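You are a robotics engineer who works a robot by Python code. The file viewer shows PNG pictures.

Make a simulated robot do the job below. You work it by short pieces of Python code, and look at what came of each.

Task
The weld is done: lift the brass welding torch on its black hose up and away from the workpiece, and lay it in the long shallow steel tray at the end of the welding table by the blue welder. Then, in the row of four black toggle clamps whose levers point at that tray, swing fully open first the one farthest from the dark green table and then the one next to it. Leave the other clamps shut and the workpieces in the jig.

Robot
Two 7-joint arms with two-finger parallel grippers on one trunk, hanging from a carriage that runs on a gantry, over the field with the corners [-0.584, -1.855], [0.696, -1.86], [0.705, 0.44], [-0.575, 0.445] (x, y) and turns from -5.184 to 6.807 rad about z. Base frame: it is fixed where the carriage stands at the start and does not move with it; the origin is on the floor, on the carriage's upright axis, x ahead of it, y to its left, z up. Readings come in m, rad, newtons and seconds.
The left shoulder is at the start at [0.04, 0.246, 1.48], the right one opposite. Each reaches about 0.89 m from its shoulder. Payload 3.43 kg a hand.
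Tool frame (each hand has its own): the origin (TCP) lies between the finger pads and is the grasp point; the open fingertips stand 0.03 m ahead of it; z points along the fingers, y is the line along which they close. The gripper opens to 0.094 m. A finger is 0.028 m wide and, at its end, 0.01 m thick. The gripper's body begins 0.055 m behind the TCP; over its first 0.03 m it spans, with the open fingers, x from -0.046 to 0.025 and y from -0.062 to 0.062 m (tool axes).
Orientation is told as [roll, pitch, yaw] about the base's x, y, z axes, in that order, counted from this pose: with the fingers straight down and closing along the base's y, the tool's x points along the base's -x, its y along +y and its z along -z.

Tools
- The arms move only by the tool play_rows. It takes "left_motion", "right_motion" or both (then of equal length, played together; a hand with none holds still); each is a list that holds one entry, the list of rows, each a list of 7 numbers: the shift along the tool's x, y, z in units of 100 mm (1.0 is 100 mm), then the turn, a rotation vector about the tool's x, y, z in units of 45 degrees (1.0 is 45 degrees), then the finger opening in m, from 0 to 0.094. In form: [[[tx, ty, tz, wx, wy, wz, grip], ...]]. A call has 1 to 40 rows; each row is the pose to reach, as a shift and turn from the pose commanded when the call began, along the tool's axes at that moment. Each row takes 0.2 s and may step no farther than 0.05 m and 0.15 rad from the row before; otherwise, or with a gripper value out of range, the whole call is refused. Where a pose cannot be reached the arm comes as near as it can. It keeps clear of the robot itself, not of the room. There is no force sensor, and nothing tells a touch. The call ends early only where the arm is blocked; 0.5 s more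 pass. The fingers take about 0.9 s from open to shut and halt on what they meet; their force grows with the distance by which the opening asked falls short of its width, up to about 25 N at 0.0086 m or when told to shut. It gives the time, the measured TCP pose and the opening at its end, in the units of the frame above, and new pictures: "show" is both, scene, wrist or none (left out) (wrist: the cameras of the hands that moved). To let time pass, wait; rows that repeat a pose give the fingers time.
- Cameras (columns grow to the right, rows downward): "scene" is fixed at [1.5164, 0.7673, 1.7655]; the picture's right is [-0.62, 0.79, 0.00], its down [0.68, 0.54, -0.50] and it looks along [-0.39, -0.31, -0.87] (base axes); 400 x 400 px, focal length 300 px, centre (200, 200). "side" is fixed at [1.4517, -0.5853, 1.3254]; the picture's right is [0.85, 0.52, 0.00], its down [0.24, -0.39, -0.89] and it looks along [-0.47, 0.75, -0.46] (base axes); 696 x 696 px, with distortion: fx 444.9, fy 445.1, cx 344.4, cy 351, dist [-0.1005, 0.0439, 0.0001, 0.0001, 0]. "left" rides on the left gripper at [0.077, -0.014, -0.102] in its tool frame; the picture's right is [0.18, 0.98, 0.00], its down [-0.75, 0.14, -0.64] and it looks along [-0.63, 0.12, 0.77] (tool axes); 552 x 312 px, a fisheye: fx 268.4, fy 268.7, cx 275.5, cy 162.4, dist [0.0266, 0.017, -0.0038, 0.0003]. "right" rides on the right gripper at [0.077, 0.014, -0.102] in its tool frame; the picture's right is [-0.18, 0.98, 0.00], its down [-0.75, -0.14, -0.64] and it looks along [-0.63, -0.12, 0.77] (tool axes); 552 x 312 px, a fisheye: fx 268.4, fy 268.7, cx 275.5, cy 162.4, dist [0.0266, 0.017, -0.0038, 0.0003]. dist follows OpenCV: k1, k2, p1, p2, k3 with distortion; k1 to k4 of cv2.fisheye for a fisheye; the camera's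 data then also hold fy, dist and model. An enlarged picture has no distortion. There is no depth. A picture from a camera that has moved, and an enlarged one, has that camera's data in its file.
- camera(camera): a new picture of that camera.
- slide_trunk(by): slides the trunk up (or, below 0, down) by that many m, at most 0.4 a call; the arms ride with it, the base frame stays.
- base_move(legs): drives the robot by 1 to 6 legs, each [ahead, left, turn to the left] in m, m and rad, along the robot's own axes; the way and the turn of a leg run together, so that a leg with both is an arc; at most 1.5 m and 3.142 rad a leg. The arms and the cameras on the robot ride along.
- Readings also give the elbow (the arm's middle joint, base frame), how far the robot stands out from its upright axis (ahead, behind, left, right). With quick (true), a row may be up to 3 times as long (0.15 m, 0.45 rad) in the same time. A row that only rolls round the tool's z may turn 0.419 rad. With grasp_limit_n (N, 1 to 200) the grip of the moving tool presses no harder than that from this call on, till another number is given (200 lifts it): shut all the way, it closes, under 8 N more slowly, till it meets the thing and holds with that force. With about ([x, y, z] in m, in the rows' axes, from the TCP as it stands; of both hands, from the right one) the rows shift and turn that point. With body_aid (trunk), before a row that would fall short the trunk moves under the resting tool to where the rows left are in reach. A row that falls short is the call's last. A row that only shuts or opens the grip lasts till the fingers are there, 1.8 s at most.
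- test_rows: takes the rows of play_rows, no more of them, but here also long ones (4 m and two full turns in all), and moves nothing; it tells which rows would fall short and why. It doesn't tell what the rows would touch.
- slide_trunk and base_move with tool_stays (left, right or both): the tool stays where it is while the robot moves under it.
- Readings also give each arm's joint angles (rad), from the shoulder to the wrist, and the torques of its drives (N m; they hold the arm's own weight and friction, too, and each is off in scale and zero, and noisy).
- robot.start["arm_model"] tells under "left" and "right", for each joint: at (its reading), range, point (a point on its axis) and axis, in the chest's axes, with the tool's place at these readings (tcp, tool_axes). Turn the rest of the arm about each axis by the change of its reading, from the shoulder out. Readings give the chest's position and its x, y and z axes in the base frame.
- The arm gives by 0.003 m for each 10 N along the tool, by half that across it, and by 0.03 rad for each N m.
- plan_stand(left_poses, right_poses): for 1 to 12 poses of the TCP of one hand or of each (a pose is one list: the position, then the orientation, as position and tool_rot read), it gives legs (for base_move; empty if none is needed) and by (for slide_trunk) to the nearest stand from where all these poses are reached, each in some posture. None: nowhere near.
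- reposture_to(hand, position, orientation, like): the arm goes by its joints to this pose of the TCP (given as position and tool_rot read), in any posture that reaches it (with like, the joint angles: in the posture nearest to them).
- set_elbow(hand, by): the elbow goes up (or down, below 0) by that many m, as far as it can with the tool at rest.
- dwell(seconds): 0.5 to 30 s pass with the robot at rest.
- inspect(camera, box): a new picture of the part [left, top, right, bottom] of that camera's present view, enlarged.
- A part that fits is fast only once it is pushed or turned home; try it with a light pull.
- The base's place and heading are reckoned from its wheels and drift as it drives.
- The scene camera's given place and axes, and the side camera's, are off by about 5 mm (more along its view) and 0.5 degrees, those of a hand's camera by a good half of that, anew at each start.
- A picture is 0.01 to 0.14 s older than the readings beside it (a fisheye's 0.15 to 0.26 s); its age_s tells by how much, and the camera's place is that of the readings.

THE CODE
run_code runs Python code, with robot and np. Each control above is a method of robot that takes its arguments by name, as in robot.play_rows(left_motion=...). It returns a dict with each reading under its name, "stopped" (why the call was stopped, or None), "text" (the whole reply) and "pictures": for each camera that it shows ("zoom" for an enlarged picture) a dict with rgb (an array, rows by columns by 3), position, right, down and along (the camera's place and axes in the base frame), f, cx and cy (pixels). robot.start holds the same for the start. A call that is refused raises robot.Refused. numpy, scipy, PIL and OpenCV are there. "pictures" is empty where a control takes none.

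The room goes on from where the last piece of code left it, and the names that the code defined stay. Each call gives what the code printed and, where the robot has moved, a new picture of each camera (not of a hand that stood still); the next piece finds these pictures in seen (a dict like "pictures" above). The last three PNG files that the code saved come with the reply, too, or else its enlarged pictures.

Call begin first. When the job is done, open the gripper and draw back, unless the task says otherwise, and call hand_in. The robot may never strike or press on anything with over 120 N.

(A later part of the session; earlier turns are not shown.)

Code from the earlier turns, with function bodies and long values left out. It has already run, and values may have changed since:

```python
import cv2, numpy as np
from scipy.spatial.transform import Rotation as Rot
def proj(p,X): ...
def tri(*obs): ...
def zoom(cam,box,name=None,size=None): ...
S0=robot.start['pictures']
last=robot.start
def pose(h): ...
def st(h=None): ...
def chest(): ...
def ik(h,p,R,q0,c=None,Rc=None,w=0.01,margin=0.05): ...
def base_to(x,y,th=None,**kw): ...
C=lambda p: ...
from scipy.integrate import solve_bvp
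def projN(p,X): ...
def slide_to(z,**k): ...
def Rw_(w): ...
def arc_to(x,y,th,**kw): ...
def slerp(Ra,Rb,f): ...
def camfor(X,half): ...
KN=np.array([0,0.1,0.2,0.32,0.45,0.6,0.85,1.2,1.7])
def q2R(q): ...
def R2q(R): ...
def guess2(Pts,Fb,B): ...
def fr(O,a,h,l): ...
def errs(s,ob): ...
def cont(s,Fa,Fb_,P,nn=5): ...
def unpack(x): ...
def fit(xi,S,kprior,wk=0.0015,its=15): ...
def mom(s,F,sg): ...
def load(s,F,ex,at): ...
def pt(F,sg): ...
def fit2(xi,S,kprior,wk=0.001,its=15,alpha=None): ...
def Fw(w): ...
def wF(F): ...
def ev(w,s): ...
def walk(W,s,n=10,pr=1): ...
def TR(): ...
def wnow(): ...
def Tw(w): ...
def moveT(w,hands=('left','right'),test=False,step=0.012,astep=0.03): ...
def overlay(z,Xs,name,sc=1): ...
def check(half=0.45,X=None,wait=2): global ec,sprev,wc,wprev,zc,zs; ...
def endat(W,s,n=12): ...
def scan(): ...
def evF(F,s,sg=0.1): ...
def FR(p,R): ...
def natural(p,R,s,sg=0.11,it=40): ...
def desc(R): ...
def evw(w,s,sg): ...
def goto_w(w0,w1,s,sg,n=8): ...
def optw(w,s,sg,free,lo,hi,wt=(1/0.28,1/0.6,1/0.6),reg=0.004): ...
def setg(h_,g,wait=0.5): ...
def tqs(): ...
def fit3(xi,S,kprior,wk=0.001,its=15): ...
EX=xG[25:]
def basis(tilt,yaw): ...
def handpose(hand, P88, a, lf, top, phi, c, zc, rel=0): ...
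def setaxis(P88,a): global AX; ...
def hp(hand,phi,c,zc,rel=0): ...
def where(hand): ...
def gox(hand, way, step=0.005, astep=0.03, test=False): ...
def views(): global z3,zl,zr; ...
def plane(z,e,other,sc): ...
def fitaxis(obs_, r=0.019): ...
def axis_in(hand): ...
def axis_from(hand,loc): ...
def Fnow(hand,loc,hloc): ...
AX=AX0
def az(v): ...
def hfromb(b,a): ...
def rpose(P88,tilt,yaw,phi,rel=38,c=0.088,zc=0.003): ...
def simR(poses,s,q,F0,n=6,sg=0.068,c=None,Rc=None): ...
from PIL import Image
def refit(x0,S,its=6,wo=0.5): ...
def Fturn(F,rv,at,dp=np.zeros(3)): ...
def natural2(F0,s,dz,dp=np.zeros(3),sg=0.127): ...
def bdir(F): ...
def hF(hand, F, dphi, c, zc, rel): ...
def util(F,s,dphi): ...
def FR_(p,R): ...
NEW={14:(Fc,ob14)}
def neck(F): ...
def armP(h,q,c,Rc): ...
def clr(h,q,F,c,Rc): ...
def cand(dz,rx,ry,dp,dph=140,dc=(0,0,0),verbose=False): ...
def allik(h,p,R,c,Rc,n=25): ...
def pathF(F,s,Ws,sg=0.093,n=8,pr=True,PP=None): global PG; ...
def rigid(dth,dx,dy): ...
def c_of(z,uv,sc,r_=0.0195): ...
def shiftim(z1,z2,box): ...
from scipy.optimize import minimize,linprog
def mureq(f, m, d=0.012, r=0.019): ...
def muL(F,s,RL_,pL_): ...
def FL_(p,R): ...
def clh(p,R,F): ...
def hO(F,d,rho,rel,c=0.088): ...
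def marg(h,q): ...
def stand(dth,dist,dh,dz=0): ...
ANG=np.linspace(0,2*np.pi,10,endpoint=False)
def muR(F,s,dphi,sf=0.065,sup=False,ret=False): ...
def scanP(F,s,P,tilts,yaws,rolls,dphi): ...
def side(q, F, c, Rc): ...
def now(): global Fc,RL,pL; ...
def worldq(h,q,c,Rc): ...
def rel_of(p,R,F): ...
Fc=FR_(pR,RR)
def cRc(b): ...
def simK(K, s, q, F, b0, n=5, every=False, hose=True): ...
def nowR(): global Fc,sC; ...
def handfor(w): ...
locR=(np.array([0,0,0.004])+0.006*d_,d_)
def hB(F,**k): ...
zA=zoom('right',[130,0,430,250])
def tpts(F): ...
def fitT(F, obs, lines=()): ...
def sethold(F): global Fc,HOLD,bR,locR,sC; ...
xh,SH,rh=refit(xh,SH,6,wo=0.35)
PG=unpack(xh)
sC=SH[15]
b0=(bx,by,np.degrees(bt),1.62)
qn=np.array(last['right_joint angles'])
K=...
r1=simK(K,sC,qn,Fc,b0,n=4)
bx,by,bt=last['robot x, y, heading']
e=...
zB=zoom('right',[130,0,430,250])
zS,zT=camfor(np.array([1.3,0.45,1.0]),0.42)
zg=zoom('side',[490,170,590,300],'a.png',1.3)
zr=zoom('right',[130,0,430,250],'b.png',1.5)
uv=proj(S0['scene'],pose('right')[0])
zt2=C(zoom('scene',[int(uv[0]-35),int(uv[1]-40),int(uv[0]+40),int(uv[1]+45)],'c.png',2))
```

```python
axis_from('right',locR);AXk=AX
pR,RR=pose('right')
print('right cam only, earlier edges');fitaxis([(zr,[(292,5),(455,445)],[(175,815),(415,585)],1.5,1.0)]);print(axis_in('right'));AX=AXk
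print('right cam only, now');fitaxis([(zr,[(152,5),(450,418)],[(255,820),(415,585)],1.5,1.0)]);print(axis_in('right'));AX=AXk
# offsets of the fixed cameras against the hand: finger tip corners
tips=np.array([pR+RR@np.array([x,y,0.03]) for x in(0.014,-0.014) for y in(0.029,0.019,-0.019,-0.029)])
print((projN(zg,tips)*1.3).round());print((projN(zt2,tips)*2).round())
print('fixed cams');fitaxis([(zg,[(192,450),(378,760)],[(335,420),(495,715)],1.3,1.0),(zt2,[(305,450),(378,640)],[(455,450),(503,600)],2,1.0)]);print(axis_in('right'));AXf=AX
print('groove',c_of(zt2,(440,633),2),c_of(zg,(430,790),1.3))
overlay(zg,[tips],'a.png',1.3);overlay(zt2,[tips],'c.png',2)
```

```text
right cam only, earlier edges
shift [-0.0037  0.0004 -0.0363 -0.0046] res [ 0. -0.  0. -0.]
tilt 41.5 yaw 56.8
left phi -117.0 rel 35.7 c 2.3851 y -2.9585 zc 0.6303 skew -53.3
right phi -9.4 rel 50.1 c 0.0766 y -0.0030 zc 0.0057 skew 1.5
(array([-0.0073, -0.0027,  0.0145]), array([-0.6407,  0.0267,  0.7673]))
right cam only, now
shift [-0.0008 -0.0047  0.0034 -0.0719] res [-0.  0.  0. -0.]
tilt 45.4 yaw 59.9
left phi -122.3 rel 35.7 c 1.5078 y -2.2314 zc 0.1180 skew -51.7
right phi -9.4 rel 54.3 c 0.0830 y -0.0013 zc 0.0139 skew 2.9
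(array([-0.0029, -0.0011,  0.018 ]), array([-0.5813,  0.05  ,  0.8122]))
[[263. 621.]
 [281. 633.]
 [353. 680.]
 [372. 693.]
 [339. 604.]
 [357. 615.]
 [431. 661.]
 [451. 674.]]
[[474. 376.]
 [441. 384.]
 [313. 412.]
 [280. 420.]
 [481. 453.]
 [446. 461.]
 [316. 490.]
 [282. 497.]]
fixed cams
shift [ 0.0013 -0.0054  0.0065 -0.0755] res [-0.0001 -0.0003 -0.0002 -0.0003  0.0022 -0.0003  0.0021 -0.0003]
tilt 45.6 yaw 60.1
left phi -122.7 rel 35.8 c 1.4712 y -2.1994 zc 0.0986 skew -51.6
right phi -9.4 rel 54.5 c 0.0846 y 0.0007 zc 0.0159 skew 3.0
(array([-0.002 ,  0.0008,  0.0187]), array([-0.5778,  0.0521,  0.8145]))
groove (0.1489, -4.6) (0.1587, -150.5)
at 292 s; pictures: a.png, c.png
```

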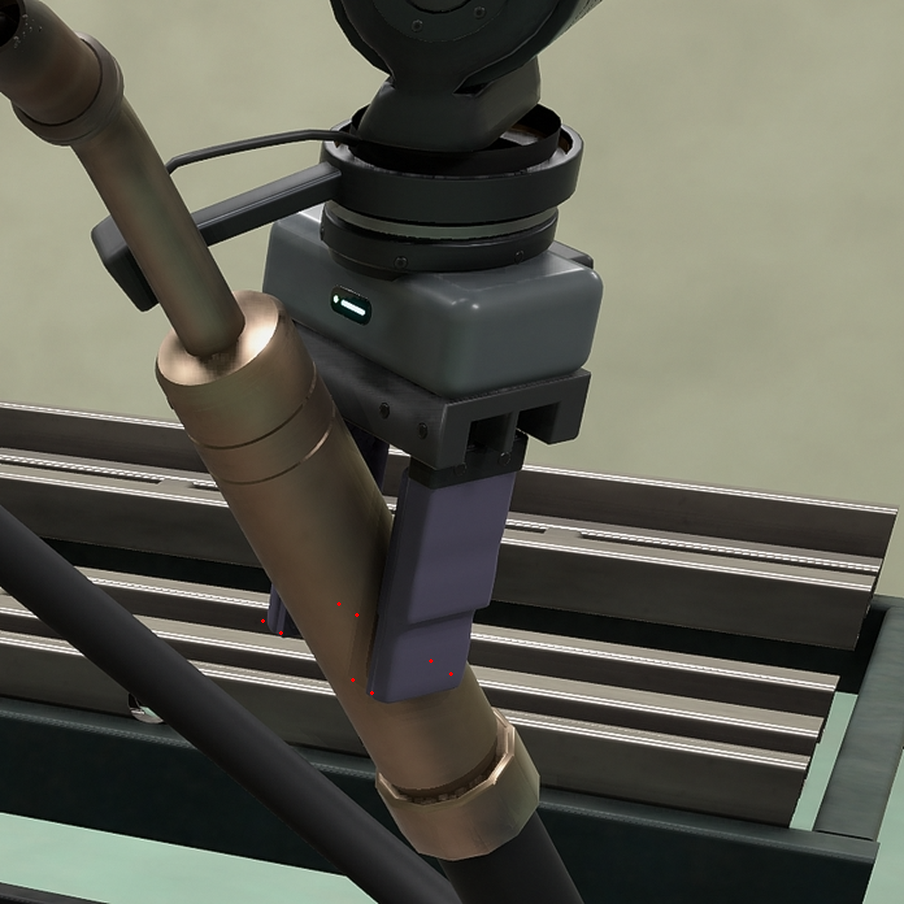

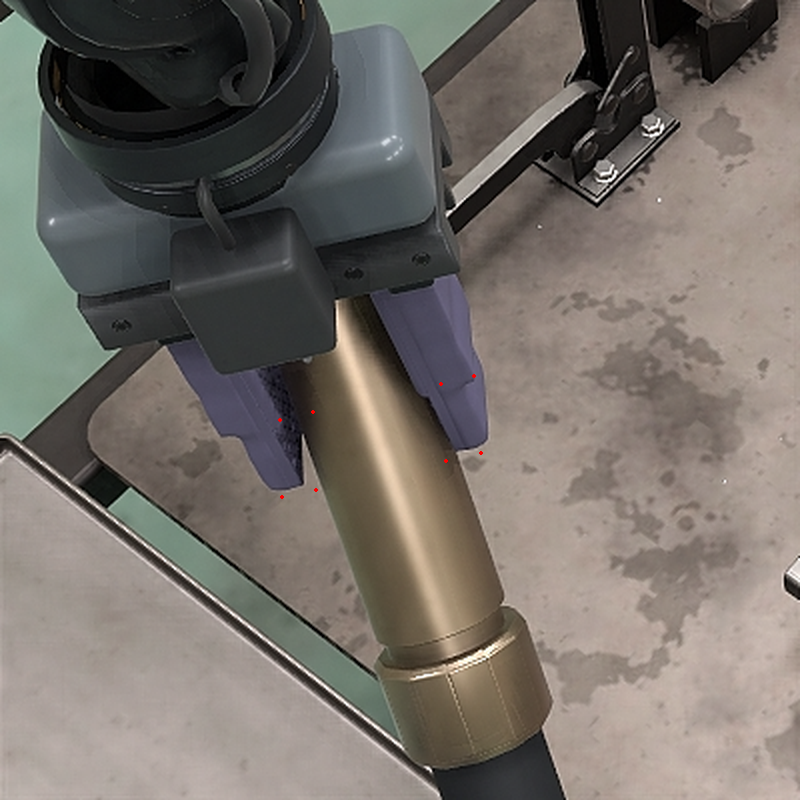

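```python
d_=np.array([-0.580,0.051,0.813]);d_/=np.linalg.norm(d_)
locR=(np.array([0,0,0.0148])+0.002*d_,d_)
radt=np.array([-0.813,0,-0.580]);bR=np.cos(np.radians(60))*radt+np.sin(np.radians(60))*np.array([0,1,0])
Fn=FR_(*pose('right'));sethold(Fn)
def muR(F,s,dphi=-60,sf=0.058,lev=0.05):
    dphi=-60;sf=0.058
    l_,h_,a_=F[1].T;b_=bdir(F);rad=Rot.from_rotvec(-a_*np.radians(dphi)).as_matrix()@b_;y_=np.cross(rad,a_);Rl=np.stack([a_,y_,rad],1)
    Ff,M=load(s,F,EX,pt(F,sf));f=Rl.T@Ff;m=Rl.T@M
    def feas(mu,side):
        cols=[];own=[]
        for P_,n_,o_ in[((0,0.019,0),(0,-1,0),1),((0,-0.019,0),(0,1,0),1),((0.03,side*0.019,0),(0,-side,0),1),((-lev,0,0.019),(0,0,-1),0)]:
            n_=np.array(n_,float);t1=np.array([1.,0,0]);t2=np.cross(n_,t1);mm=mu if o_ else 0.4
            for t in ANG:
                fo=n_+mm*(np.cos(t)*t1+np.sin(t)*t2);cols.append(np.r_[fo,np.cross(P_,fo)]);own.append(o_)
        A_=np.vstack([np.array(cols).T,own]);return linprog(np.zeros(A_.shape[1]),A_eq=A_,b_eq=np.r_[-f,-m,50],bounds=(0,None)).status==0
    lo,hi=0.2,1.5
    for i in range(7):
        mid=(lo+hi)/2
        if feas(mid,1) or feas(mid,-1):hi=mid
        else: lo=mid
    return round(hi,2),m.round(2),f.round(1)
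print('now',muR(Fc,sC),'state 15 (held)',muR(NEW[15][0],SH[15]))
def clf(q,F,c,Rc):
    P=armP('right',q,c,Rc);N=neck(F);Sg=np.linspace(P[3],P[4],15);return np.linalg.norm(N[:,None]-Sg[None],axis=2).min()-0.061
c1,Rc1=chest();qn=np.array(last['right_joint angles']);print('forearm',clf(qn,Fc,c1,Rc1))
for P in[(1.34,0.45,1.04),(1.36,0.48,0.98),(1.37,0.50,0.92),(1.37,0.51,0.87)]:
    for ya in(65,85):
        for ro in(-125,-145):
            o=[]
            for ti in((58,50,42) if P[2]>0.95 else (48,40,32)):
                F=Fw((*P,ti,ya,ro));s=cont(sC,Fc,F,PG,5);r_=muR(F,s);X=s.sol(np.linspace(0,1,100))[:3].T;lw=X[X[:,2].argmin()]
                c=c1+np.array([0,0,P[2]-1.07]);q,e1,e2=ik('right',*hB(F),qn,c,Rc1)
                o.append('t%d %.2f %s %s f%.2f%s'%(ti,r_[0],r_[1],lw.round(2),clf(q,F,c,Rc1),' X' if e1>0.002 else ''))
            print(P,ya,ro,*o,sep=' | ')
```

```text
right phi -9.4 rel 54.4 c 0.0860 y 0.0000 zc 0.0148 skew 2.9
button from hand 55.9 [   1.307    0.414    1.067   45.479   59.997 -145.473]
now (0.51, array([-0.06,  0.75, -0.09]), array([ 9.9, -2.3, -9.9])) state 15 (held) (0.45, array([-0.08,  0.67, -0.4 ]), array([11.6, -3. , -8.5]))
forearm 0.09314956919458445
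(1.34, 0.45, 1.04) | 65 | -125 | t58 0.47 [-0.11  0.58 -0.04] [1.38 0.69 0.77] f0.02 X | t50 0.50 [-0.1   0.64 -0.16] [1.41 0.7  0.8 ] f0.05 | t42 0.54 [-0.1   0.71 -0.28] [1.42 0.73 0.84] f0.08
(1.34, 0.45, 1.04) | 65 | -145 | t58 0.39 [-0.06  0.57  0.13] [1.36 0.7  0.76] f0.04 X | t50 0.45 [-0.05  0.67  0.05] [1.38 0.71 0.79] f0.07 | t42 0.51 [-0.05  0.76 -0.03] [1.4  0.74 0.83] f0.09
(1.34, 0.45, 1.04) | 85 | -125 | t58 0.37 [-0.05  0.53 -0.2 ] [1.31 0.7  0.76] f0.04 X | t50 0.41 [-0.05  0.62 -0.35] [1.31 0.74 0.79] f0.05 X | t42 0.46 [-0.05  0.7  -0.49] [1.33 0.76 0.82] f0.07
(1.34, 0.45, 1.04) | 85 | -145 | t58 0.39 [-0.    0.56 -0.04] [1.28 0.7  0.75] f0.07 X | t50 0.43 [-0.    0.68 -0.14] [1.28 0.74 0.78] f0.08 | t42 0.49 [-0.01  0.8  -0.23] [1.29 0.77 0.81] f0.10
(1.36, 0.48, 0.98) | 65 | -125 | t58 0.46 [-0.14  0.59  0.28] [1.4  0.69 0.73] f0.00 X | t50 0.50 [-0.11  0.63  0.14] [1.43 0.71 0.76] f0.02 X | t42 0.56 [-0.1   0.68 -0.01] [1.44 0.73 0.79] f0.06
(1.36, 0.48, 0.98) | 65 | -145 | t58 0.35 [-0.07  0.51  0.44] [1.39 0.69 0.72] f0.03 X | t50 0.39 [-0.05  0.58  0.33] [1.41 0.72 0.75] f0.05 X | t42 0.44 [-0.04  0.67  0.22] [1.42 0.74 0.78] f0.08
(1.36, 0.48, 0.98) | 85 | -125 | t58 0.38 [-0.07  0.52  0.08] [1.33 0.71 0.72] f0.03 X | t50 0.44 [-0.06  0.6  -0.1 ] [1.34 0.74 0.75] f0.04 X | t42 0.47 [-0.05  0.68 -0.27] [1.36 0.76 0.78] f0.04 X
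(1.36, 0.48, 0.98) | 85 | -145 | t58 0.35 [-0.    0.48  0.22] [1.31 0.71 0.71] f0.06 X | t50 0.40 [0.   0.6  0.09] [1.32 0.75 0.74] f0.07 X | t42 0.47 [ 0.    0.72 -0.03] [1.32 0.78 0.77] f0.08 X
(1.37, 0.5, 0.92) | 65 | -125 | t48 0.45 [-0.12  0.59  0.51] [1.44 0.72 0.72] f0.02 X | t40 0.47 [-0.09  0.62  0.31] [1.45 0.74 0.75] f0.04 X | t32 0.53 [-0.07  0.68  0.09] [1.46 0.74 0.78] f0.08
(1.37, 0.5, 0.92) | 65 | -145 | t48 0.32 [-0.04  0.45  0.67] [1.43 0.72 0.71] f0.05 X | t40 0.35 [-0.02  0.53  0.5 ] [1.44 0.74 0.74] f0.06 X | t32 0.41 [-0.    0.64  0.33] [1.46 0.76 0.78] f0.10
(1.37, 0.5, 0.92) | 85 | -125 | t48 0.41 [-0.06  0.56  0.2 ] [1.36 0.74 0.71] f0.03 X | t40 0.48 [-0.04  0.64 -0.03] [1.37 0.77 0.74] f0.04 X | t32 0.51 [-0.04  0.73 -0.24] [1.38 0.78 0.77] f0.05 X
(1.37, 0.5, 0.92) | 85 | -145 | t48 0.35 [0.01 0.49 0.36] [1.34 0.75 0.7 ] f0.07 X | t40 0.42 [0.02 0.63 0.19] [1.35 0.78 0.73] f0.07 X | t32 0.50 [0.02 0.76 0.03] [1.36 0.79 0.76] f0.08
(1.37, 0.51, 0.87) | 65 | -125 | t48 0.43 [-0.13  0.49  0.97] [1.43 0.72 0.68] f0.02 X | t40 0.40 [-0.09  0.51  0.7 ] [1.45 0.74 0.71] f0.03 X | t32 0.43 [-0.06  0.57  0.42] [1.46 0.74 0.74] f0.07
(1.37, 0.51, 0.87) | 65 | -145 | t48 0.50 [-0.03  0.23  1.08] [1.43 0.72 0.67] f0.04 X | t40 0.30 [0.   0.31 0.84] [1.44 0.74 0.7 ] f0.06 X | t32 0.33 [0.02 0.44 0.6 ] [1.45 0.76 0.73] f0.09
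(1.37, 0.51, 0.87) | 85 | -125 | t48 0.35 [-0.07  0.47  0.57] [1.36 0.74 0.67] f0.03 X | t40 0.40 [-0.04  0.56  0.28] [1.37 0.77 0.7 ] f0.04 X | t32 0.48 [-0.03  0.66  0.  ] [1.37 0.79 0.73] f0.05 X
(1.37, 0.51, 0.87) | 85 | -145 | t48 0.28 [0.02 0.3  0.69] [1.35 0.74 0.66] f0.07 X | t40 0.35 [0.04 0.46 0.45] [1.36 0.76 0.69] f0.07 X | t32 0.44 [0.04 0.63 0.23] [1.37 0.79 0.72] f0.07 X
at 292 s; pictures: none, as the robot has not moved
```

```python
def rod3(rb,Fb,P,g,z0=0.731,tol=3e-2,kk=1500):
    L,B,Cc,anc,phi,k1,k2=P['L'],P['B'],P['C'],P['anc'],P['phi'],P['k1'],P['k2']
    q0=R2q(Fb)
    if q0@g[1][3:7,0]<0:q0=-q0
    def f(s,y,p):
        q=y[3:7];R=q2R(q);m=y[7:10];ml=np.einsum('jin,jn->in',R,m)
        k=np.array([ml[0]/B+np.interp(s*L,KN,k1),ml[1]/B+np.interp(s*L,KN,k2),ml[2]/(B*Cc)])
        w,x,yy,z=q;dq=0.5*np.array([-x*k[0]-yy*k[1]-z*k[2],w*k[0]+yy*k[2]-z*k[1],w*k[1]-x*k[2]+z*k[0],w*k[2]+x*k[1]-yy*k[0]])
        t=R[:,2];n2=y[10]
        return L*np.vstack([t,dq,-(t[1]*n2-t[2]*p[1]),-(t[2]*p[0]-t[0]*n2),-(t[0]*p[1]-t[1]*p[0]),1-kk*0.002*np.logaddexp(0,(z0-y[2])/0.002)])
    def bc(a,b,p):
        R=q2R(b[3:7]);tw=b[6]*np.cos(phi/2)-b[3]*np.sin(phi/2)
        return np.r_[a[:3]-rb,a[3:7]-q0,b[:3]-anc,R[:2,2],tw,a[10]-p[2]]
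    return solve_bvp(f,bc,g[0],g[1],p=g[2],tol=tol,max_nodes=400)
S3=np.r_[np.linspace(0,0.25,40)[:-1],np.linspace(0.25,1,25)]
def w3(s):
    y=s.sol(S3)
    if y.shape[0]==10: y=np.vstack([y,s.p[2]+S3*PG['L']])
    return (S3,y,s.p)
class Sol:
    def __init__(o,s): o.s=s;o.p=s.p;o.y=s.y[:10];o.sol=s.sol
def hinge(Fb_,back):
    # torch turned back from the block by 'back' degrees about the hand's closing axis at the rail
    p,R=hB(Fb_);return Fturn(Fb_,-R[:,1]*np.radians(back)*SGN,p+R@np.array([0.012,0,-0.002]))
SGN=1
if wF(hinge(Fc,10))[3]>wF(Fc)[3]: SGN=-1
def descend(Ws,s,n=6,back=0):
    F0=Fw(Ws[0]);s=rod3(*F0,PG,w3(s))
    for w in Ws[1:]:
        F1=Fw(w)
        for f in np.linspace(0,1,n+1)[1:]:
            Rf=slerp(F0[1],F1[1],f);Fb_=(pt(F0,0.088)+(pt(F1,0.088)-pt(F0,0.088))*f+0.2*Rf[:,2],Rf);p,R=hB(Fb_);at=p+R@np.array([0.012,0,-0.002])
            def My(b):
                nonlocal s
                F=hinge(Fb_,b);s2=rod3(*F,PG,w3(s))
                if not s2.success: return None
                s=s2;return SGN*R[:,1]@load(Sol(s),F,EX,at)[1]
            for it in range(12):
                m=My(back)
                if m is None: print('fail');break
                if (back==0 and m>-0.05) or abs(m+0.05)<0.02: break
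                m2=My(back+0.5);dm=(m2-m)/0.5 if m2 is not None else 0.05
                back=max(0,back+np.clip(-(m+0.05)/max(dm,0.01),-3,3))
        F=hinge(Fb_,back);X=s.sol(np.linspace(0,1,200))[:3].T;nz=s.sol([0,0.4])[10];Fcn=EX[0]*(0.4*PG['L']-(nz[1]-nz[0]))
        print(w,'back %.0f'%back,wF(F).round(2).tolist(),*muR(F,Sol(s)),'low',X[X[:,2].argmin()].round(3),'floor %.1f N'%Fcn,'tip',neck(F)[-1].round(3));F0=F1
    return s,back
for ya,ro in[(80,-148),(80,-135),(70,-155)]:
    w0=(1.34,0.44,1.04,52,ya,ro);s0=cont(sC,Fc,Fw(w0),PG,6)
    descend([w0,(1.36,0.46,0.98,48,ya,ro),(1.37,0.47,0.93,42,ya,ro),(1.375,0.48,0.89,38,ya,ro),(1.375,0.485,0.85,36,ya,ro),(1.375,0.49,0.81,36,ya,ro),(1.375,0.49,0.77,36,ya,ro),(1.375,0.49,0.745,36,ya,ro)],s0);print()
```

```text
(1.36, 0.46, 0.98, 48, 80, -148) back 0 [1.36, 0.46, 0.98, 48.0, 80.0, -148.0] 0.4 [0.   0.62 0.14] [ 9.9 -1.4 -9.3] low [1.343 0.73  0.747] floor 0.0 N tip [1.38  0.199 1.201]
(1.37, 0.47, 0.93, 42, 80, -148) back 0 [1.37, 0.47, 0.93, 42.0, 80.0, -148.0] 0.4 [0.02 0.57 0.26] [  8.4  -1.4 -10.1] low [1.369 0.743 0.733] floor 0.1 N tip [1.386 0.187 1.123]
(1.375, 0.48, 0.89, 38, 80, -148) back 0 [1.38, 0.48, 0.89, 38.0, 80.0, -148.0] 0.26 [0.06 0.07 0.42] [ 6.5 -1.1 -9.2] low [1.392 0.74  0.723] floor 1.9 N tip [1.389 0.185 1.063]
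(1.375, 0.485, 0.85, 36, 80, -148) back 6 [1.38, 0.49, 0.85, 30.27, 78.73, -148.99] 0.37 [ 0.08 -0.06  0.46] [ 4.9 -1.  -9.7] low [1.407 0.75  0.722] floor 2.3 N tip [1.38  0.171 0.987]
(1.375, 0.49, 0.81, 36, 80, -148) back 14 [1.38, 0.49, 0.82, 22.22, 77.24, -150.07] 0.39 [ 0.1  -0.07  0.47] [  3.4  -0.8 -10.3] low [1.422 0.755 0.722] floor 2.2 N tip [1.37  0.163 0.907]
(1.375, 0.49, 0.77, 36, 80, -148) back 22 [1.38, 0.49, 0.78, 14.05, 75.95, -150.9] 0.37 [ 0.11 -0.07  0.44] [  1.8  -0.7 -10.7] low [1.433 0.749 0.723] floor 2.2 N tip [1.362 0.155 0.825]
(1.375, 0.49, 0.745, 36, 80, -148) back 28 [1.38, 0.49, 0.76, 8.88, 75.22, -151.31] 0.36 [ 0.12 -0.06  0.41] [  0.9  -0.7 -10.8] low [1.438 0.735 0.723] floor 2.3 N tip [1.358 0.153 0.773]

(1.36, 0.46, 0.98, 48, 80, -135) back 0 [1.36, 0.46, 0.98, 48.0, 80.0, -135.0] 0.44 [-0.03  0.63  0.  ] [ 9.9 -3.5 -8.8] low [1.358 0.728 0.753] floor 0.0 N tip [1.368 0.191 1.192]
(1.37, 0.47, 0.93, 42, 80, -135) back 0 [1.37, 0.47, 0.93, 42.0, 80.0, -135.0] 0.42 [-0.02  0.63  0.12] [ 8.5 -3.6 -9.7] low [1.38  0.739 0.737] floor 0.0 N tip [1.374 0.18  1.113]
(1.375, 0.48, 0.89, 38, 80, -135) back 0 [1.38, 0.48, 0.89, 38.0, 80.0, -135.0] 0.28 [0.01 0.25 0.35] [ 6.7 -3.3 -9.1] low [1.396 0.741 0.724] floor 1.5 N tip [1.377 0.178 1.053]
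(1.375, 0.485, 0.85, 36, 80, -135) back 5 [1.38, 0.49, 0.85, 31.09, 77.48, -136.67] 0.4 [ 0.03 -0.05  0.53] [ 4.8 -2.8 -9. ] low [1.417 0.74  0.721] floor 2.6 N tip [1.363 0.168 0.979]
(1.375, 0.49, 0.81, 36, 80, -135) back 14 [1.38, 0.49, 0.82, 22.83, 73.87, -138.76] 0.44 [ 0.05 -0.07  0.57] [ 3.2 -2.6 -9.7] low [1.44  0.742 0.722] floor 2.4 N tip [1.343 0.162 0.899]
(1.375, 0.49, 0.77, 36, 80, -135) back 23 [1.38, 0.49, 0.78, 14.43, 70.74, -140.22] 0.43 [ 0.07 -0.06  0.57] [  1.6  -2.5 -10.2] low [1.458 0.733 0.723] floor 2.2 N tip [1.325 0.157 0.816]
(1.375, 0.49, 0.745, 36, 80, -135) back 29 [1.38, 0.49, 0.76, 9.14, 68.93, -140.87] 0.4 [ 0.08 -0.06  0.55] [  0.6  -2.4 -10.4] low [1.465 0.718 0.723] floor 2.2 N tip [1.316 0.157 0.763]

(1.36, 0.46, 0.98, 48, 70, -155) back 0 [1.36, 0.46, 0.98, 48.0, 70.0, -155.0] 0.37 [0.   0.57 0.33] [ 9.5 -0.1 -9.4] low [1.381 0.718 0.75 ] floor 0.0 N tip [1.341 0.203 1.206]
(1.37, 0.47, 0.93, 42, 70, -155) back 0 [1.37, 0.47, 0.93, 42.0, 70.0, -155.0] 0.36 [0.03 0.5  0.48] [  7.9   0.1 -10.1] low [1.408 0.731 0.736] floor 0.0 N tip [1.343 0.192 1.129]
(1.375, 0.48, 0.89, 38, 70, -155) back 0 [1.38, 0.48, 0.89, 38.0, 70.0, -155.0] 0.29 [0.07 0.05 0.61] [ 6.   0.3 -9.5] low [1.428 0.733 0.724] floor 1.4 N tip [1.344 0.19  1.07 ]
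(1.375, 0.485, 0.85, 36, 70, -155) back 6 [1.38, 0.49, 0.85, 30.1, 69.54, -155.55] 0.44 [ 0.1  -0.06  0.63] [  4.4   0.4 -10. ] low [1.443 0.743 0.724] floor 1.6 N tip [1.335 0.176 0.992]
(1.375, 0.49, 0.81, 36, 70, -155) back 14 [1.38, 0.49, 0.82, 21.88, 69.04, -156.19] 0.43 [ 0.12 -0.05  0.62] [  2.9   0.5 -10.7] low [1.455 0.747 0.725] floor 1.4 N tip [1.327 0.168 0.912]
(1.375, 0.49, 0.77, 36, 70, -155) back 22 [1.38, 0.49, 0.78, 13.68, 68.66, -156.73] 0.4 [ 0.14 -0.05  0.57] [  1.4   0.6 -11. ] low [1.462 0.732 0.725] floor 1.5 N tip [1.322 0.16  0.83 ]
(1.375, 0.49, 0.745, 36, 70, -155) back 28 [1.38, 0.49, 0.76, 8.53, 68.47, -157.03] 0.41 [ 0.15 -0.06  0.52] [  0.5   0.5 -11.1] low [1.462 0.719 0.725] floor 1.6 N tip [1.321 0.157 0.778]
at 292 s; pictures: none, as the robot has not moved
```

```python
bx,by,bt=last['robot x, y, heading'];c1,Rc1=chest();b0=(bx,by,np.degrees(bt),c1[2]);qn=np.array(last['right_joint angles'])
K=[((1.29,0.39,1.11,54,66,-147),None),((1.30,0.37,1.14,55,74,-147),None),(None,(0.688,0.10,63.3,1.535)),(None,(0.688,0.10,63.3,1.44)),((1.335,0.44,1.05,52,80,-148),None),(None,(0.688,0.10,63.3,1.37)),((1.355,0.46,0.98,48,84,-148),None),(None,(0.688,0.10,63.3,1.32)),((1.365,0.475,0.93,42,87,-148),None),(None,(0.688,0.10,63.3,1.28)),((1.37,0.485,0.89,38,89,-150),None),((1.372,0.495,0.85,36,90,-150),None)]
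r1=simK(K,sC,qn,Fc,b0,n=3,every=True)
```

```text
[1.29, 0.39, 1.11, 54.0, 66.0, -147.0] [0.69, 0.04, 63.25, 1.54] 
     q [ 1.5  0.7 -1.9  1.1 -1.2  0.2  2.1] err 0.000 neck 0.032 side 0.02 tip-chest 0.58 mu 0.49 [-0.04  0.66 -0.17] hose 0.16 robot 0.46 [1.3  0.68 0.82]
[1.3, 0.37, 1.14, 55.0, 74.0, -147.0] [0.69, 0.04, 63.25, 1.54] 
     q [ 1.5  0.8 -1.9  1.1 -1.2  0.2  2. ] err 0.000 neck 0.032 side 0.05 tip-chest 0.62 mu 0.42 [-0.02  0.66 -0.27] hose 0.16 robot 0.46 [1.26 0.67 0.83]
[1.3, 0.43, 1.14, 55.0, 74.05, -147.0] [0.69, 0.1, 63.3, 1.54] 
     q [ 1.5  0.8 -1.9  1.1 -1.2  0.2  2. ] err 0.000 neck 0.032 side 0.05 tip-chest 0.62 mu 0.42 [-0.03  0.66 -0.24] hose 0.15 robot 0.40 [1.26 0.73 0.84]
[1.3, 0.43, 1.04, 55.0, 74.05, -147.0] [0.69, 0.1, 63.3, 1.44] 
     q [ 1.5  0.8 -1.9  1.1 -1.2  0.2  2. ] err 0.000 neck 0.032 side 0.05 tip-chest 0.62 mu 0.42 [-0.02  0.62 -0.05] hose 0.11 robot 0.40 [1.28 0.71 0.77]
[1.34, 0.44, 1.05, 52.0, 80.0, -148.0] [0.69, 0.1, 63.3, 1.44] 
     q [ 1.6  0.8 -2.   1.  -1.2  0.3  1.8] err 0.000 neck 0.032 side 0.11 tip-chest 0.68 mu 0.43 [-0.01  0.66 -0.08] hose 0.11 robot 0.40 [1.29 0.72 0.78]
[1.34, 0.44, 0.98, 52.0, 80.0, -148.0] [0.69, 0.1, 63.3, 1.37] 
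     q [ 1.6  0.8 -2.   1.  -1.2  0.3  1.8] err 0.000 neck 0.032 side 0.11 tip-chest 0.68 mu 0.42 [0.01 0.58 0.12] hose 0.09 robot 0.40 [1.31 0.7  0.73]
[1.36, 0.46, 0.98, 48.0, 84.0, -148.0] [0.69, 0.1, 63.3, 1.37] 
     q [ 1.5  0.7 -2.   0.9 -1.1  0.3  1.6] err 0.000 neck 0.032 side 0.14 tip-chest 0.71 mu 0.42 [0.01 0.63 0.08] hose 0.10 robot 0.40 [1.32 0.73 0.74]
[1.36, 0.46, 0.93, 48.0, 84.0, -148.0] [0.69, 0.1, 63.3, 1.32] 
     q [ 1.5  0.7 -2.   0.9 -1.1  0.3  1.6] err 0.000 neck 0.032 side 0.14 tip-chest 0.71 mu 0.40 [0.03 0.53 0.26] hose 0.09 robot 0.40 [1.33 0.72 0.71]
[1.36, 0.48, 0.93, 42.0, 87.0, -148.0] [0.69, 0.1, 63.3, 1.32] 
     q [ 1.5  0.7 -2.   0.9 -1.   0.3  1.6] err 0.000 neck 0.032 side 0.15 tip-chest 0.73 mu 0.44 [0.03 0.63 0.15] hose 0.10 robot 0.40 [1.33 0.75 0.73]
[1.36, 0.48, 0.89, 42.0, 87.0, -148.0] [0.69, 0.1, 63.3, 1.28] 
     q [ 1.5  0.7 -2.   0.9 -1.   0.3  1.6] err 0.000 neck 0.032 side 0.15 tip-chest 0.73 mu 0.42 [0.05 0.52 0.32] hose 0.10 robot 0.40 [1.34 0.74 0.7 ]
[1.37, 0.48, 0.89, 38.0, 89.0, -150.0] [0.69, 0.1, 63.3, 1.28] 
     q [ 1.5  0.8 -1.9  0.9 -0.9  0.3  1.5] err 0.000 neck 0.032 side 0.16 tip-chest 0.75 mu 0.44 [0.06 0.59 0.24] hose 0.11 robot 0.40 [1.33 0.76 0.71]
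[1.37, 0.5, 0.85, 36.0, 90.0, -150.0] [0.69, 0.1, 63.3, 1.28] 
     q [ 1.4  0.7 -1.9  0.8 -0.8  0.4  1.5] err 0.000 neck 0.032 side 0.17 tip-chest 0.76 mu 0.43 [0.08 0.49 0.38] hose 0.11 robot 0.40 [1.34 0.76 0.69]
at 292 s; pictures: none, as the robot has not moved
```

```python
zA=zoom('right',[130,0,430,250])
gox('right',[(*handfor((1.30,0.405,1.075,52,63,-146)),0.0),(*handfor((1.30,0.37,1.14,57,73,-147)),0.0)],step=0.005,astep=0.02);e=nowR()
zB=zoom('right',[130,0,430,250])
if last['right_opening']>0.042:
    base_to(0.688,0.10);e=nowR()
    slide_to(1.45);e=nowR()
zC=zoom('right',[130,0,430,250])
Image.fromarray(np.hstack([zA['rgb'][:,100:450],zB['rgb'][:,100:450],zC['rgb'][:,100:450]])).save('c.png')
zS,zT=camfor(np.array([1.3,0.5,0.98]),0.4)
overlay(zS,[e['X'][::2],tpts(Fc)],'a.png',1); overlay(zT,[e['X'][::2],tpts(Fc)],'b.png',2);st()
```

```text
w [1.3, 0.37, 1.14, 57.1, 72.51, -147.45] q [ 1.53  0.72 -1.9   1.03 -1.27  0.24  1.93] neck 0.032 side 0.06 (0.39, array([-0.02,  0.63, -0.23])) low [1.26 0.66 0.82] cl 0.16 open 0.0428 None
w [1.3, 0.43, 1.14, 57.01, 73.09, -147.16] q [ 1.54  0.73 -1.92  1.05 -1.25  0.25  1.94] neck 0.031 side 0.06 (0.4, array([-0.03,  0.63, -0.22])) low [1.26 0.72 0.83] cl 0.15 open 0.0428 None
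w [1.3, 0.43, 1.05, 56.64, 73.69, -146.97] q [ 1.54  0.73 -1.93  1.05 -1.25  0.25  1.94] neck 0.032 side 0.06 (0.4, array([-0.02,  0.6 , -0.05])) low [1.28 0.7  0.77] cl 0.11 open 0.0428 None
left pos [0.1065 0.9615 1.3705] rpy [ 1.394 -0.89   0.373] open 0.0714 
  q [2.433, 1.6, -2.58, 1.082, 0.017, -0.194, 0.972] tq [8.89, -18.65, 8.91, -0.53, 2.25, -0.12, -0.05] elb [0.1967, 0.4216, 1.4395]
right pos [1.3033 0.426  1.0748] rpy [0.072 0.05  1.086] open 0.0428 
  q [1.539, 0.728, -1.93, 1.049, -1.246, 0.25, 1.939] tq [32.18, -0.09, 10.37, -2.85, 0.25, 0.53, 0.03] elb [1.2332, 0.1726, 1.4322]
  t 301.1 base [0.6867, 0.0968, 1.099] chest [0.6871, 0.0987, 1.4512] stopped None
at 302 s; pictures: scene, right, left, side, c.png, a.png, b.png
```

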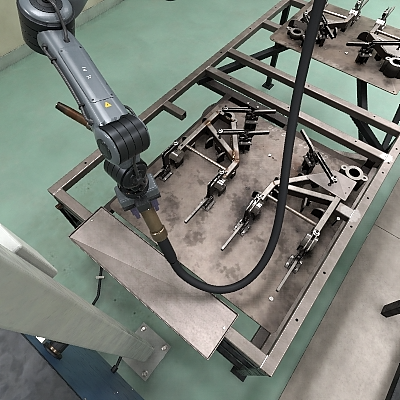

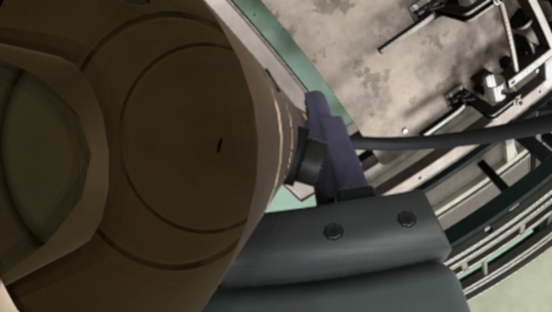

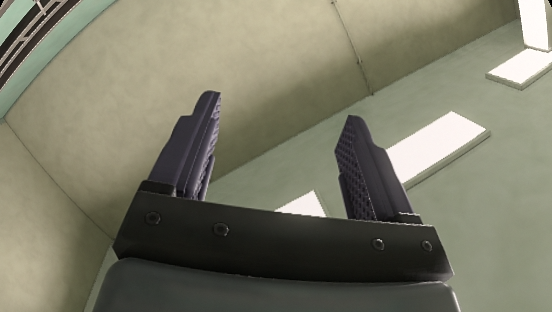

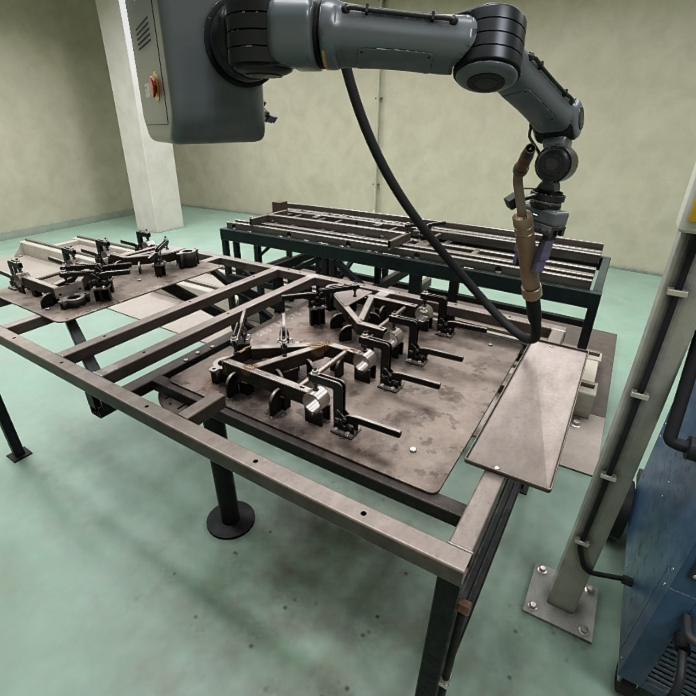

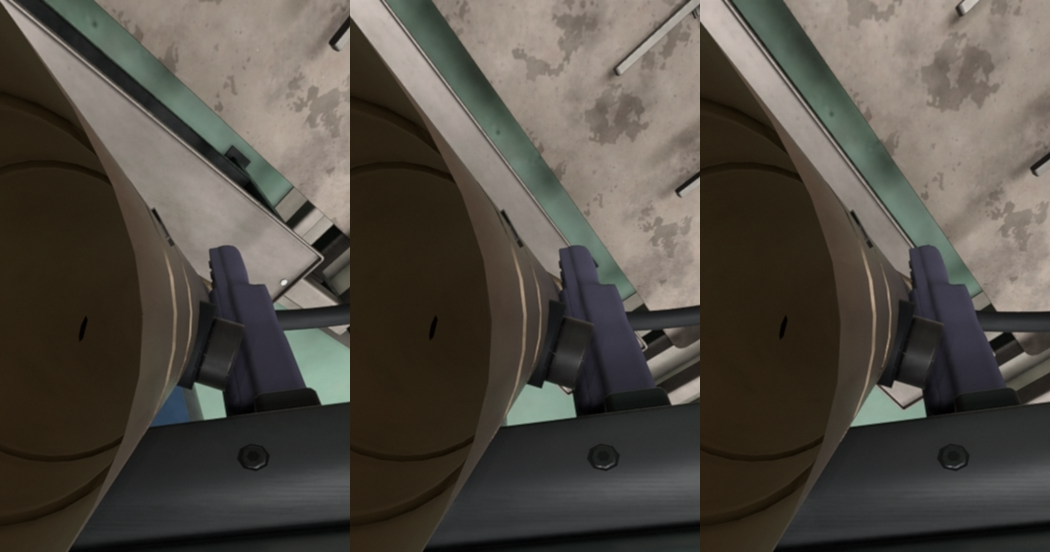

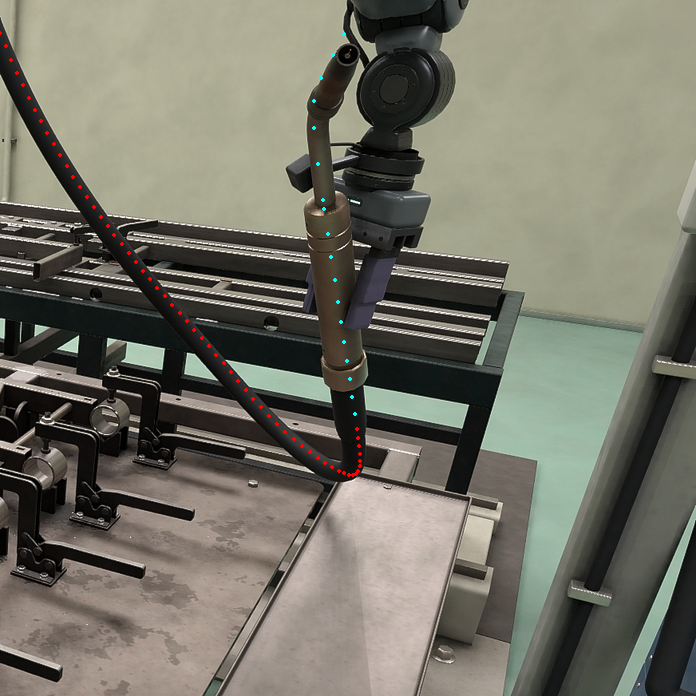

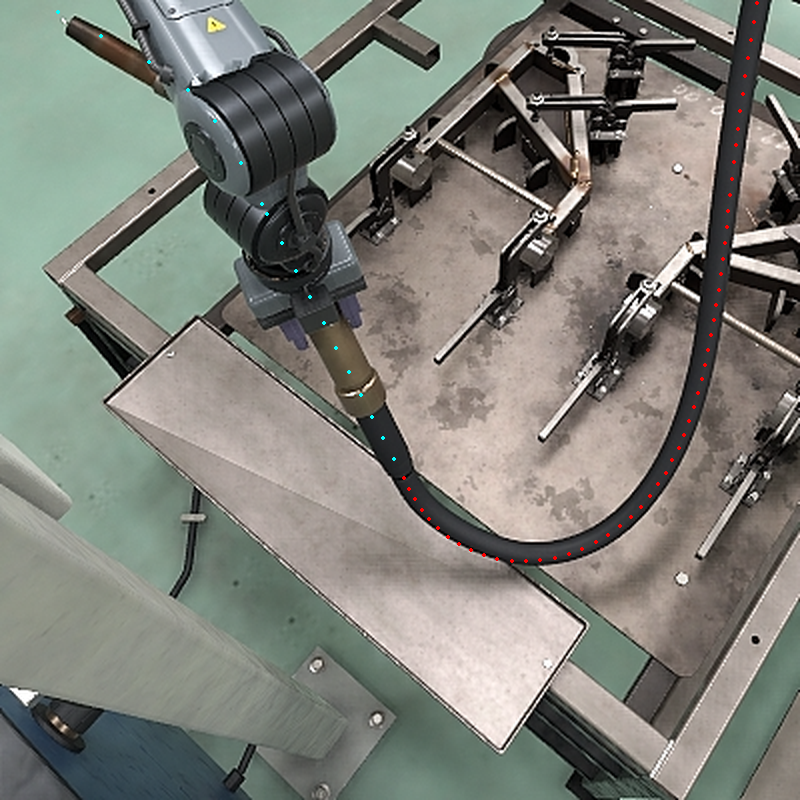

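```python
Xt,er=tri((zS,347,55),(zT,66/2,21/2))[:2];print(Xt,er,'in torch frame (l,h,along)',(Fc[1].T@(Xt-Fc[0])+np.array([0,0,0.288])).round(4))
TIP=Fc[1].T@(Xt-Fc[0])
w0=wF(Fc)
descend([tuple(w0),(1.355,0.44,1.04,53,76,-148),(1.365,0.455,0.98,49,79,-148),(1.368,0.47,0.93,44,82,-149),(1.37,0.48,0.89,40,85,-150),(1.372,0.49,0.85,37,88,-150),(1.372,0.495,0.81,36,90,-151),(1.372,0.5,0.77,36,90,-152),(1.372,0.5,0.74,36,90,-153)],sC,n=4)
gox('right',[(*handfor((1.355,0.44,1.04,53,76,-148)),0.0)],step=0.005,astep=0.02,test=True)
```

```text
[1.3049 0.2039 1.2965] [0.0037, 0.0037] in torch frame (l,h,along) [ 0.0803  0.004  -0.2352]
(1.355, 0.44, 1.04, 53, 76, -148) back 0 [1.36, 0.44, 1.04, 53.0, 76.0, -148.0] 0.41 [-0.02  0.62  0.03] [11.  -1.4 -8.5] low [1.334 0.712 0.775] floor 0.0 N tip [1.362 0.198 1.282]
(1.365, 0.455, 0.98, 49, 79, -148) back 0 [1.36, 0.45, 0.98, 49.0, 79.0, -148.0] 0.39 [0.   0.6  0.17] [10.  -1.3 -9.1] low [1.351 0.721 0.744] floor 0.0 N tip [1.381 0.197 1.205]
(1.368, 0.47, 0.93, 44, 82, -149) back 0 [1.37, 0.47, 0.93, 44.0, 82.0, -149.0] 0.34 [0.04 0.38 0.28] [ 8.5 -1.1 -9.3] low [1.358 0.738 0.727] floor 0.8 N tip [1.396 0.196 1.133]
(1.37, 0.48, 0.89, 40, 85, -150) back 2 [1.37, 0.48, 0.89, 38.35, 84.67, -150.29] 0.31 [ 0.09 -0.06  0.34] [ 6.5 -0.9 -8.9] low [1.364 0.749 0.721] floor 2.5 N tip [1.41  0.19  1.068]
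(1.372, 0.49, 0.85, 37, 88, -150) back 7 [1.37, 0.49, 0.85, 29.96, 86.74, -151.06] 0.32 [ 0.1  -0.06  0.31] [ 5.2 -0.9 -9.7] low [1.367 0.766 0.721] floor 2.6 N tip [1.422 0.181 0.988]
(1.372, 0.495, 0.81, 36, 90, -151) back 14 [1.37, 0.5, 0.82, 21.84, 87.98, -152.72] 0.34 [ 0.12 -0.05  0.26] [  3.8  -0.7 -10.3] low [1.369 0.773 0.722] floor 2.6 N tip [1.43  0.173 0.908]
(1.372, 0.5, 0.77, 36, 90, -152) back 22 [1.37, 0.5, 0.78, 13.91, 87.5, -154.22] 0.36 [ 0.12 -0.07  0.24] [  2.3  -0.5 -10.6] low [1.377 0.773 0.722] floor 2.8 N tip [1.428 0.17  0.828]
(1.372, 0.5, 0.74, 36, 90, -153) back 28 [1.37, 0.51, 0.75, 7.83, 87.49, -155.44] 0.37 [ 0.13 -0.06  0.2 ] [  1.1  -0.3 -10.7] low [1.38  0.762 0.722] floor 2.9 N tip [1.429 0.167 0.767]
11 every row is in reach
at 302 s; pictures: scene, side
```

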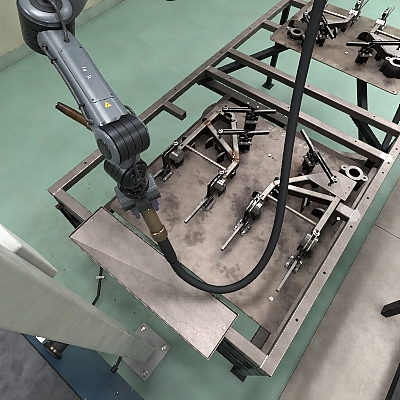

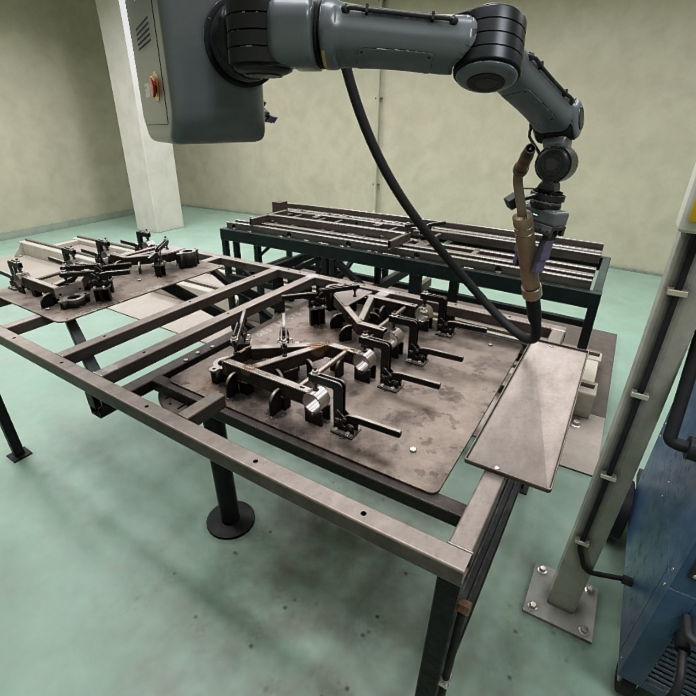

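```python
def stepshow(X=(1.35,0.5,0.86),half=0.36,model=True):
    global zS,zT
    zS,zT=camfor(np.array(X),half)
    overlay(zS,[tpts(Fc)] if model else [],'a.png',1); overlay(zT,[tpts(Fc)] if model else [],'b.png',2)
def quiet():
    global Fc
    Fc=FR_(*pose('right'));print('block w',wF(Fc).round(3).tolist(),'tcp',last['right_position'],'open',last['right_opening'],'q',np.round(last['right_joint angles'],2).tolist(),'tq',last['right_joint torques'],'chest z',last['chest position'][2],last['stopped'])
gox('right',[(*handfor((1.355,0.44,1.04,53,76,-148)),0.0)],step=0.005,astep=0.02);e=nowR();quiet()
zB=zoom('right',[130,0,430,250])
slide_to(last['chest position'][2]-0.07);quiet()
if last['right_opening']>0.042:
    gox('right',[(*handfor((1.365,0.455,0.945,48,80,-149)),0.0)],step=0.004,astep=0.015);quiet()
zC=zoom('right',[130,0,430,250])
Image.fromarray(np.hstack([zA['rgb'][:,100:450],zB['rgb'][:,100:450],zC['rgb'][:,100:450]])).save('c.png')
stepshow()
```

```text
w [1.35, 0.44, 1.04, 53.16, 75.35, -148.24] q [ 1.5   0.65 -1.98  0.79 -1.17  0.34  1.74] neck 0.033 side 0.12 (0.41, array([-0.02,  0.62,  0.04])) low [1.34 0.71 0.77] cl 0.14 open 0.0428 None
block w [1.354, 0.44, 1.04, 53.161, 75.347, -148.244] tcp [1.3537, 0.4337, 1.0622] open 0.0428 q [1.5, 0.65, -1.98, 0.79, -1.17, 0.34, 1.74] tq [33.62, 0.32, 8.0, -5.35, 0.44, 0.54, 0.03] chest z 1.4511 None
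block w [1.355, 0.443, 0.97, 52.355, 75.864, -147.819] tcp [1.3541, 0.4366, 0.992] open 0.0428 q [1.5, 0.67, -1.97, 0.81, -1.16, 0.33, 1.74] tq [31.84, 0.98, 7.93, -4.71, 0.32, 0.09, 0.1] chest z 1.3821 None
block w [1.366, 0.453, 0.944, 47.929, 79.809, -148.814] tcp [1.3654, 0.4454, 0.9656] open 0.0428 q [1.44, 0.66, -1.97, 0.76, -1.04, 0.34, 1.66] tq [31.91, 1.0, 7.17, -4.34, 0.52, -0.13, 0.14] chest z 1.3821 None
at 309 s; pictures: scene, right, left, side, c.png, a.png, b.png
```

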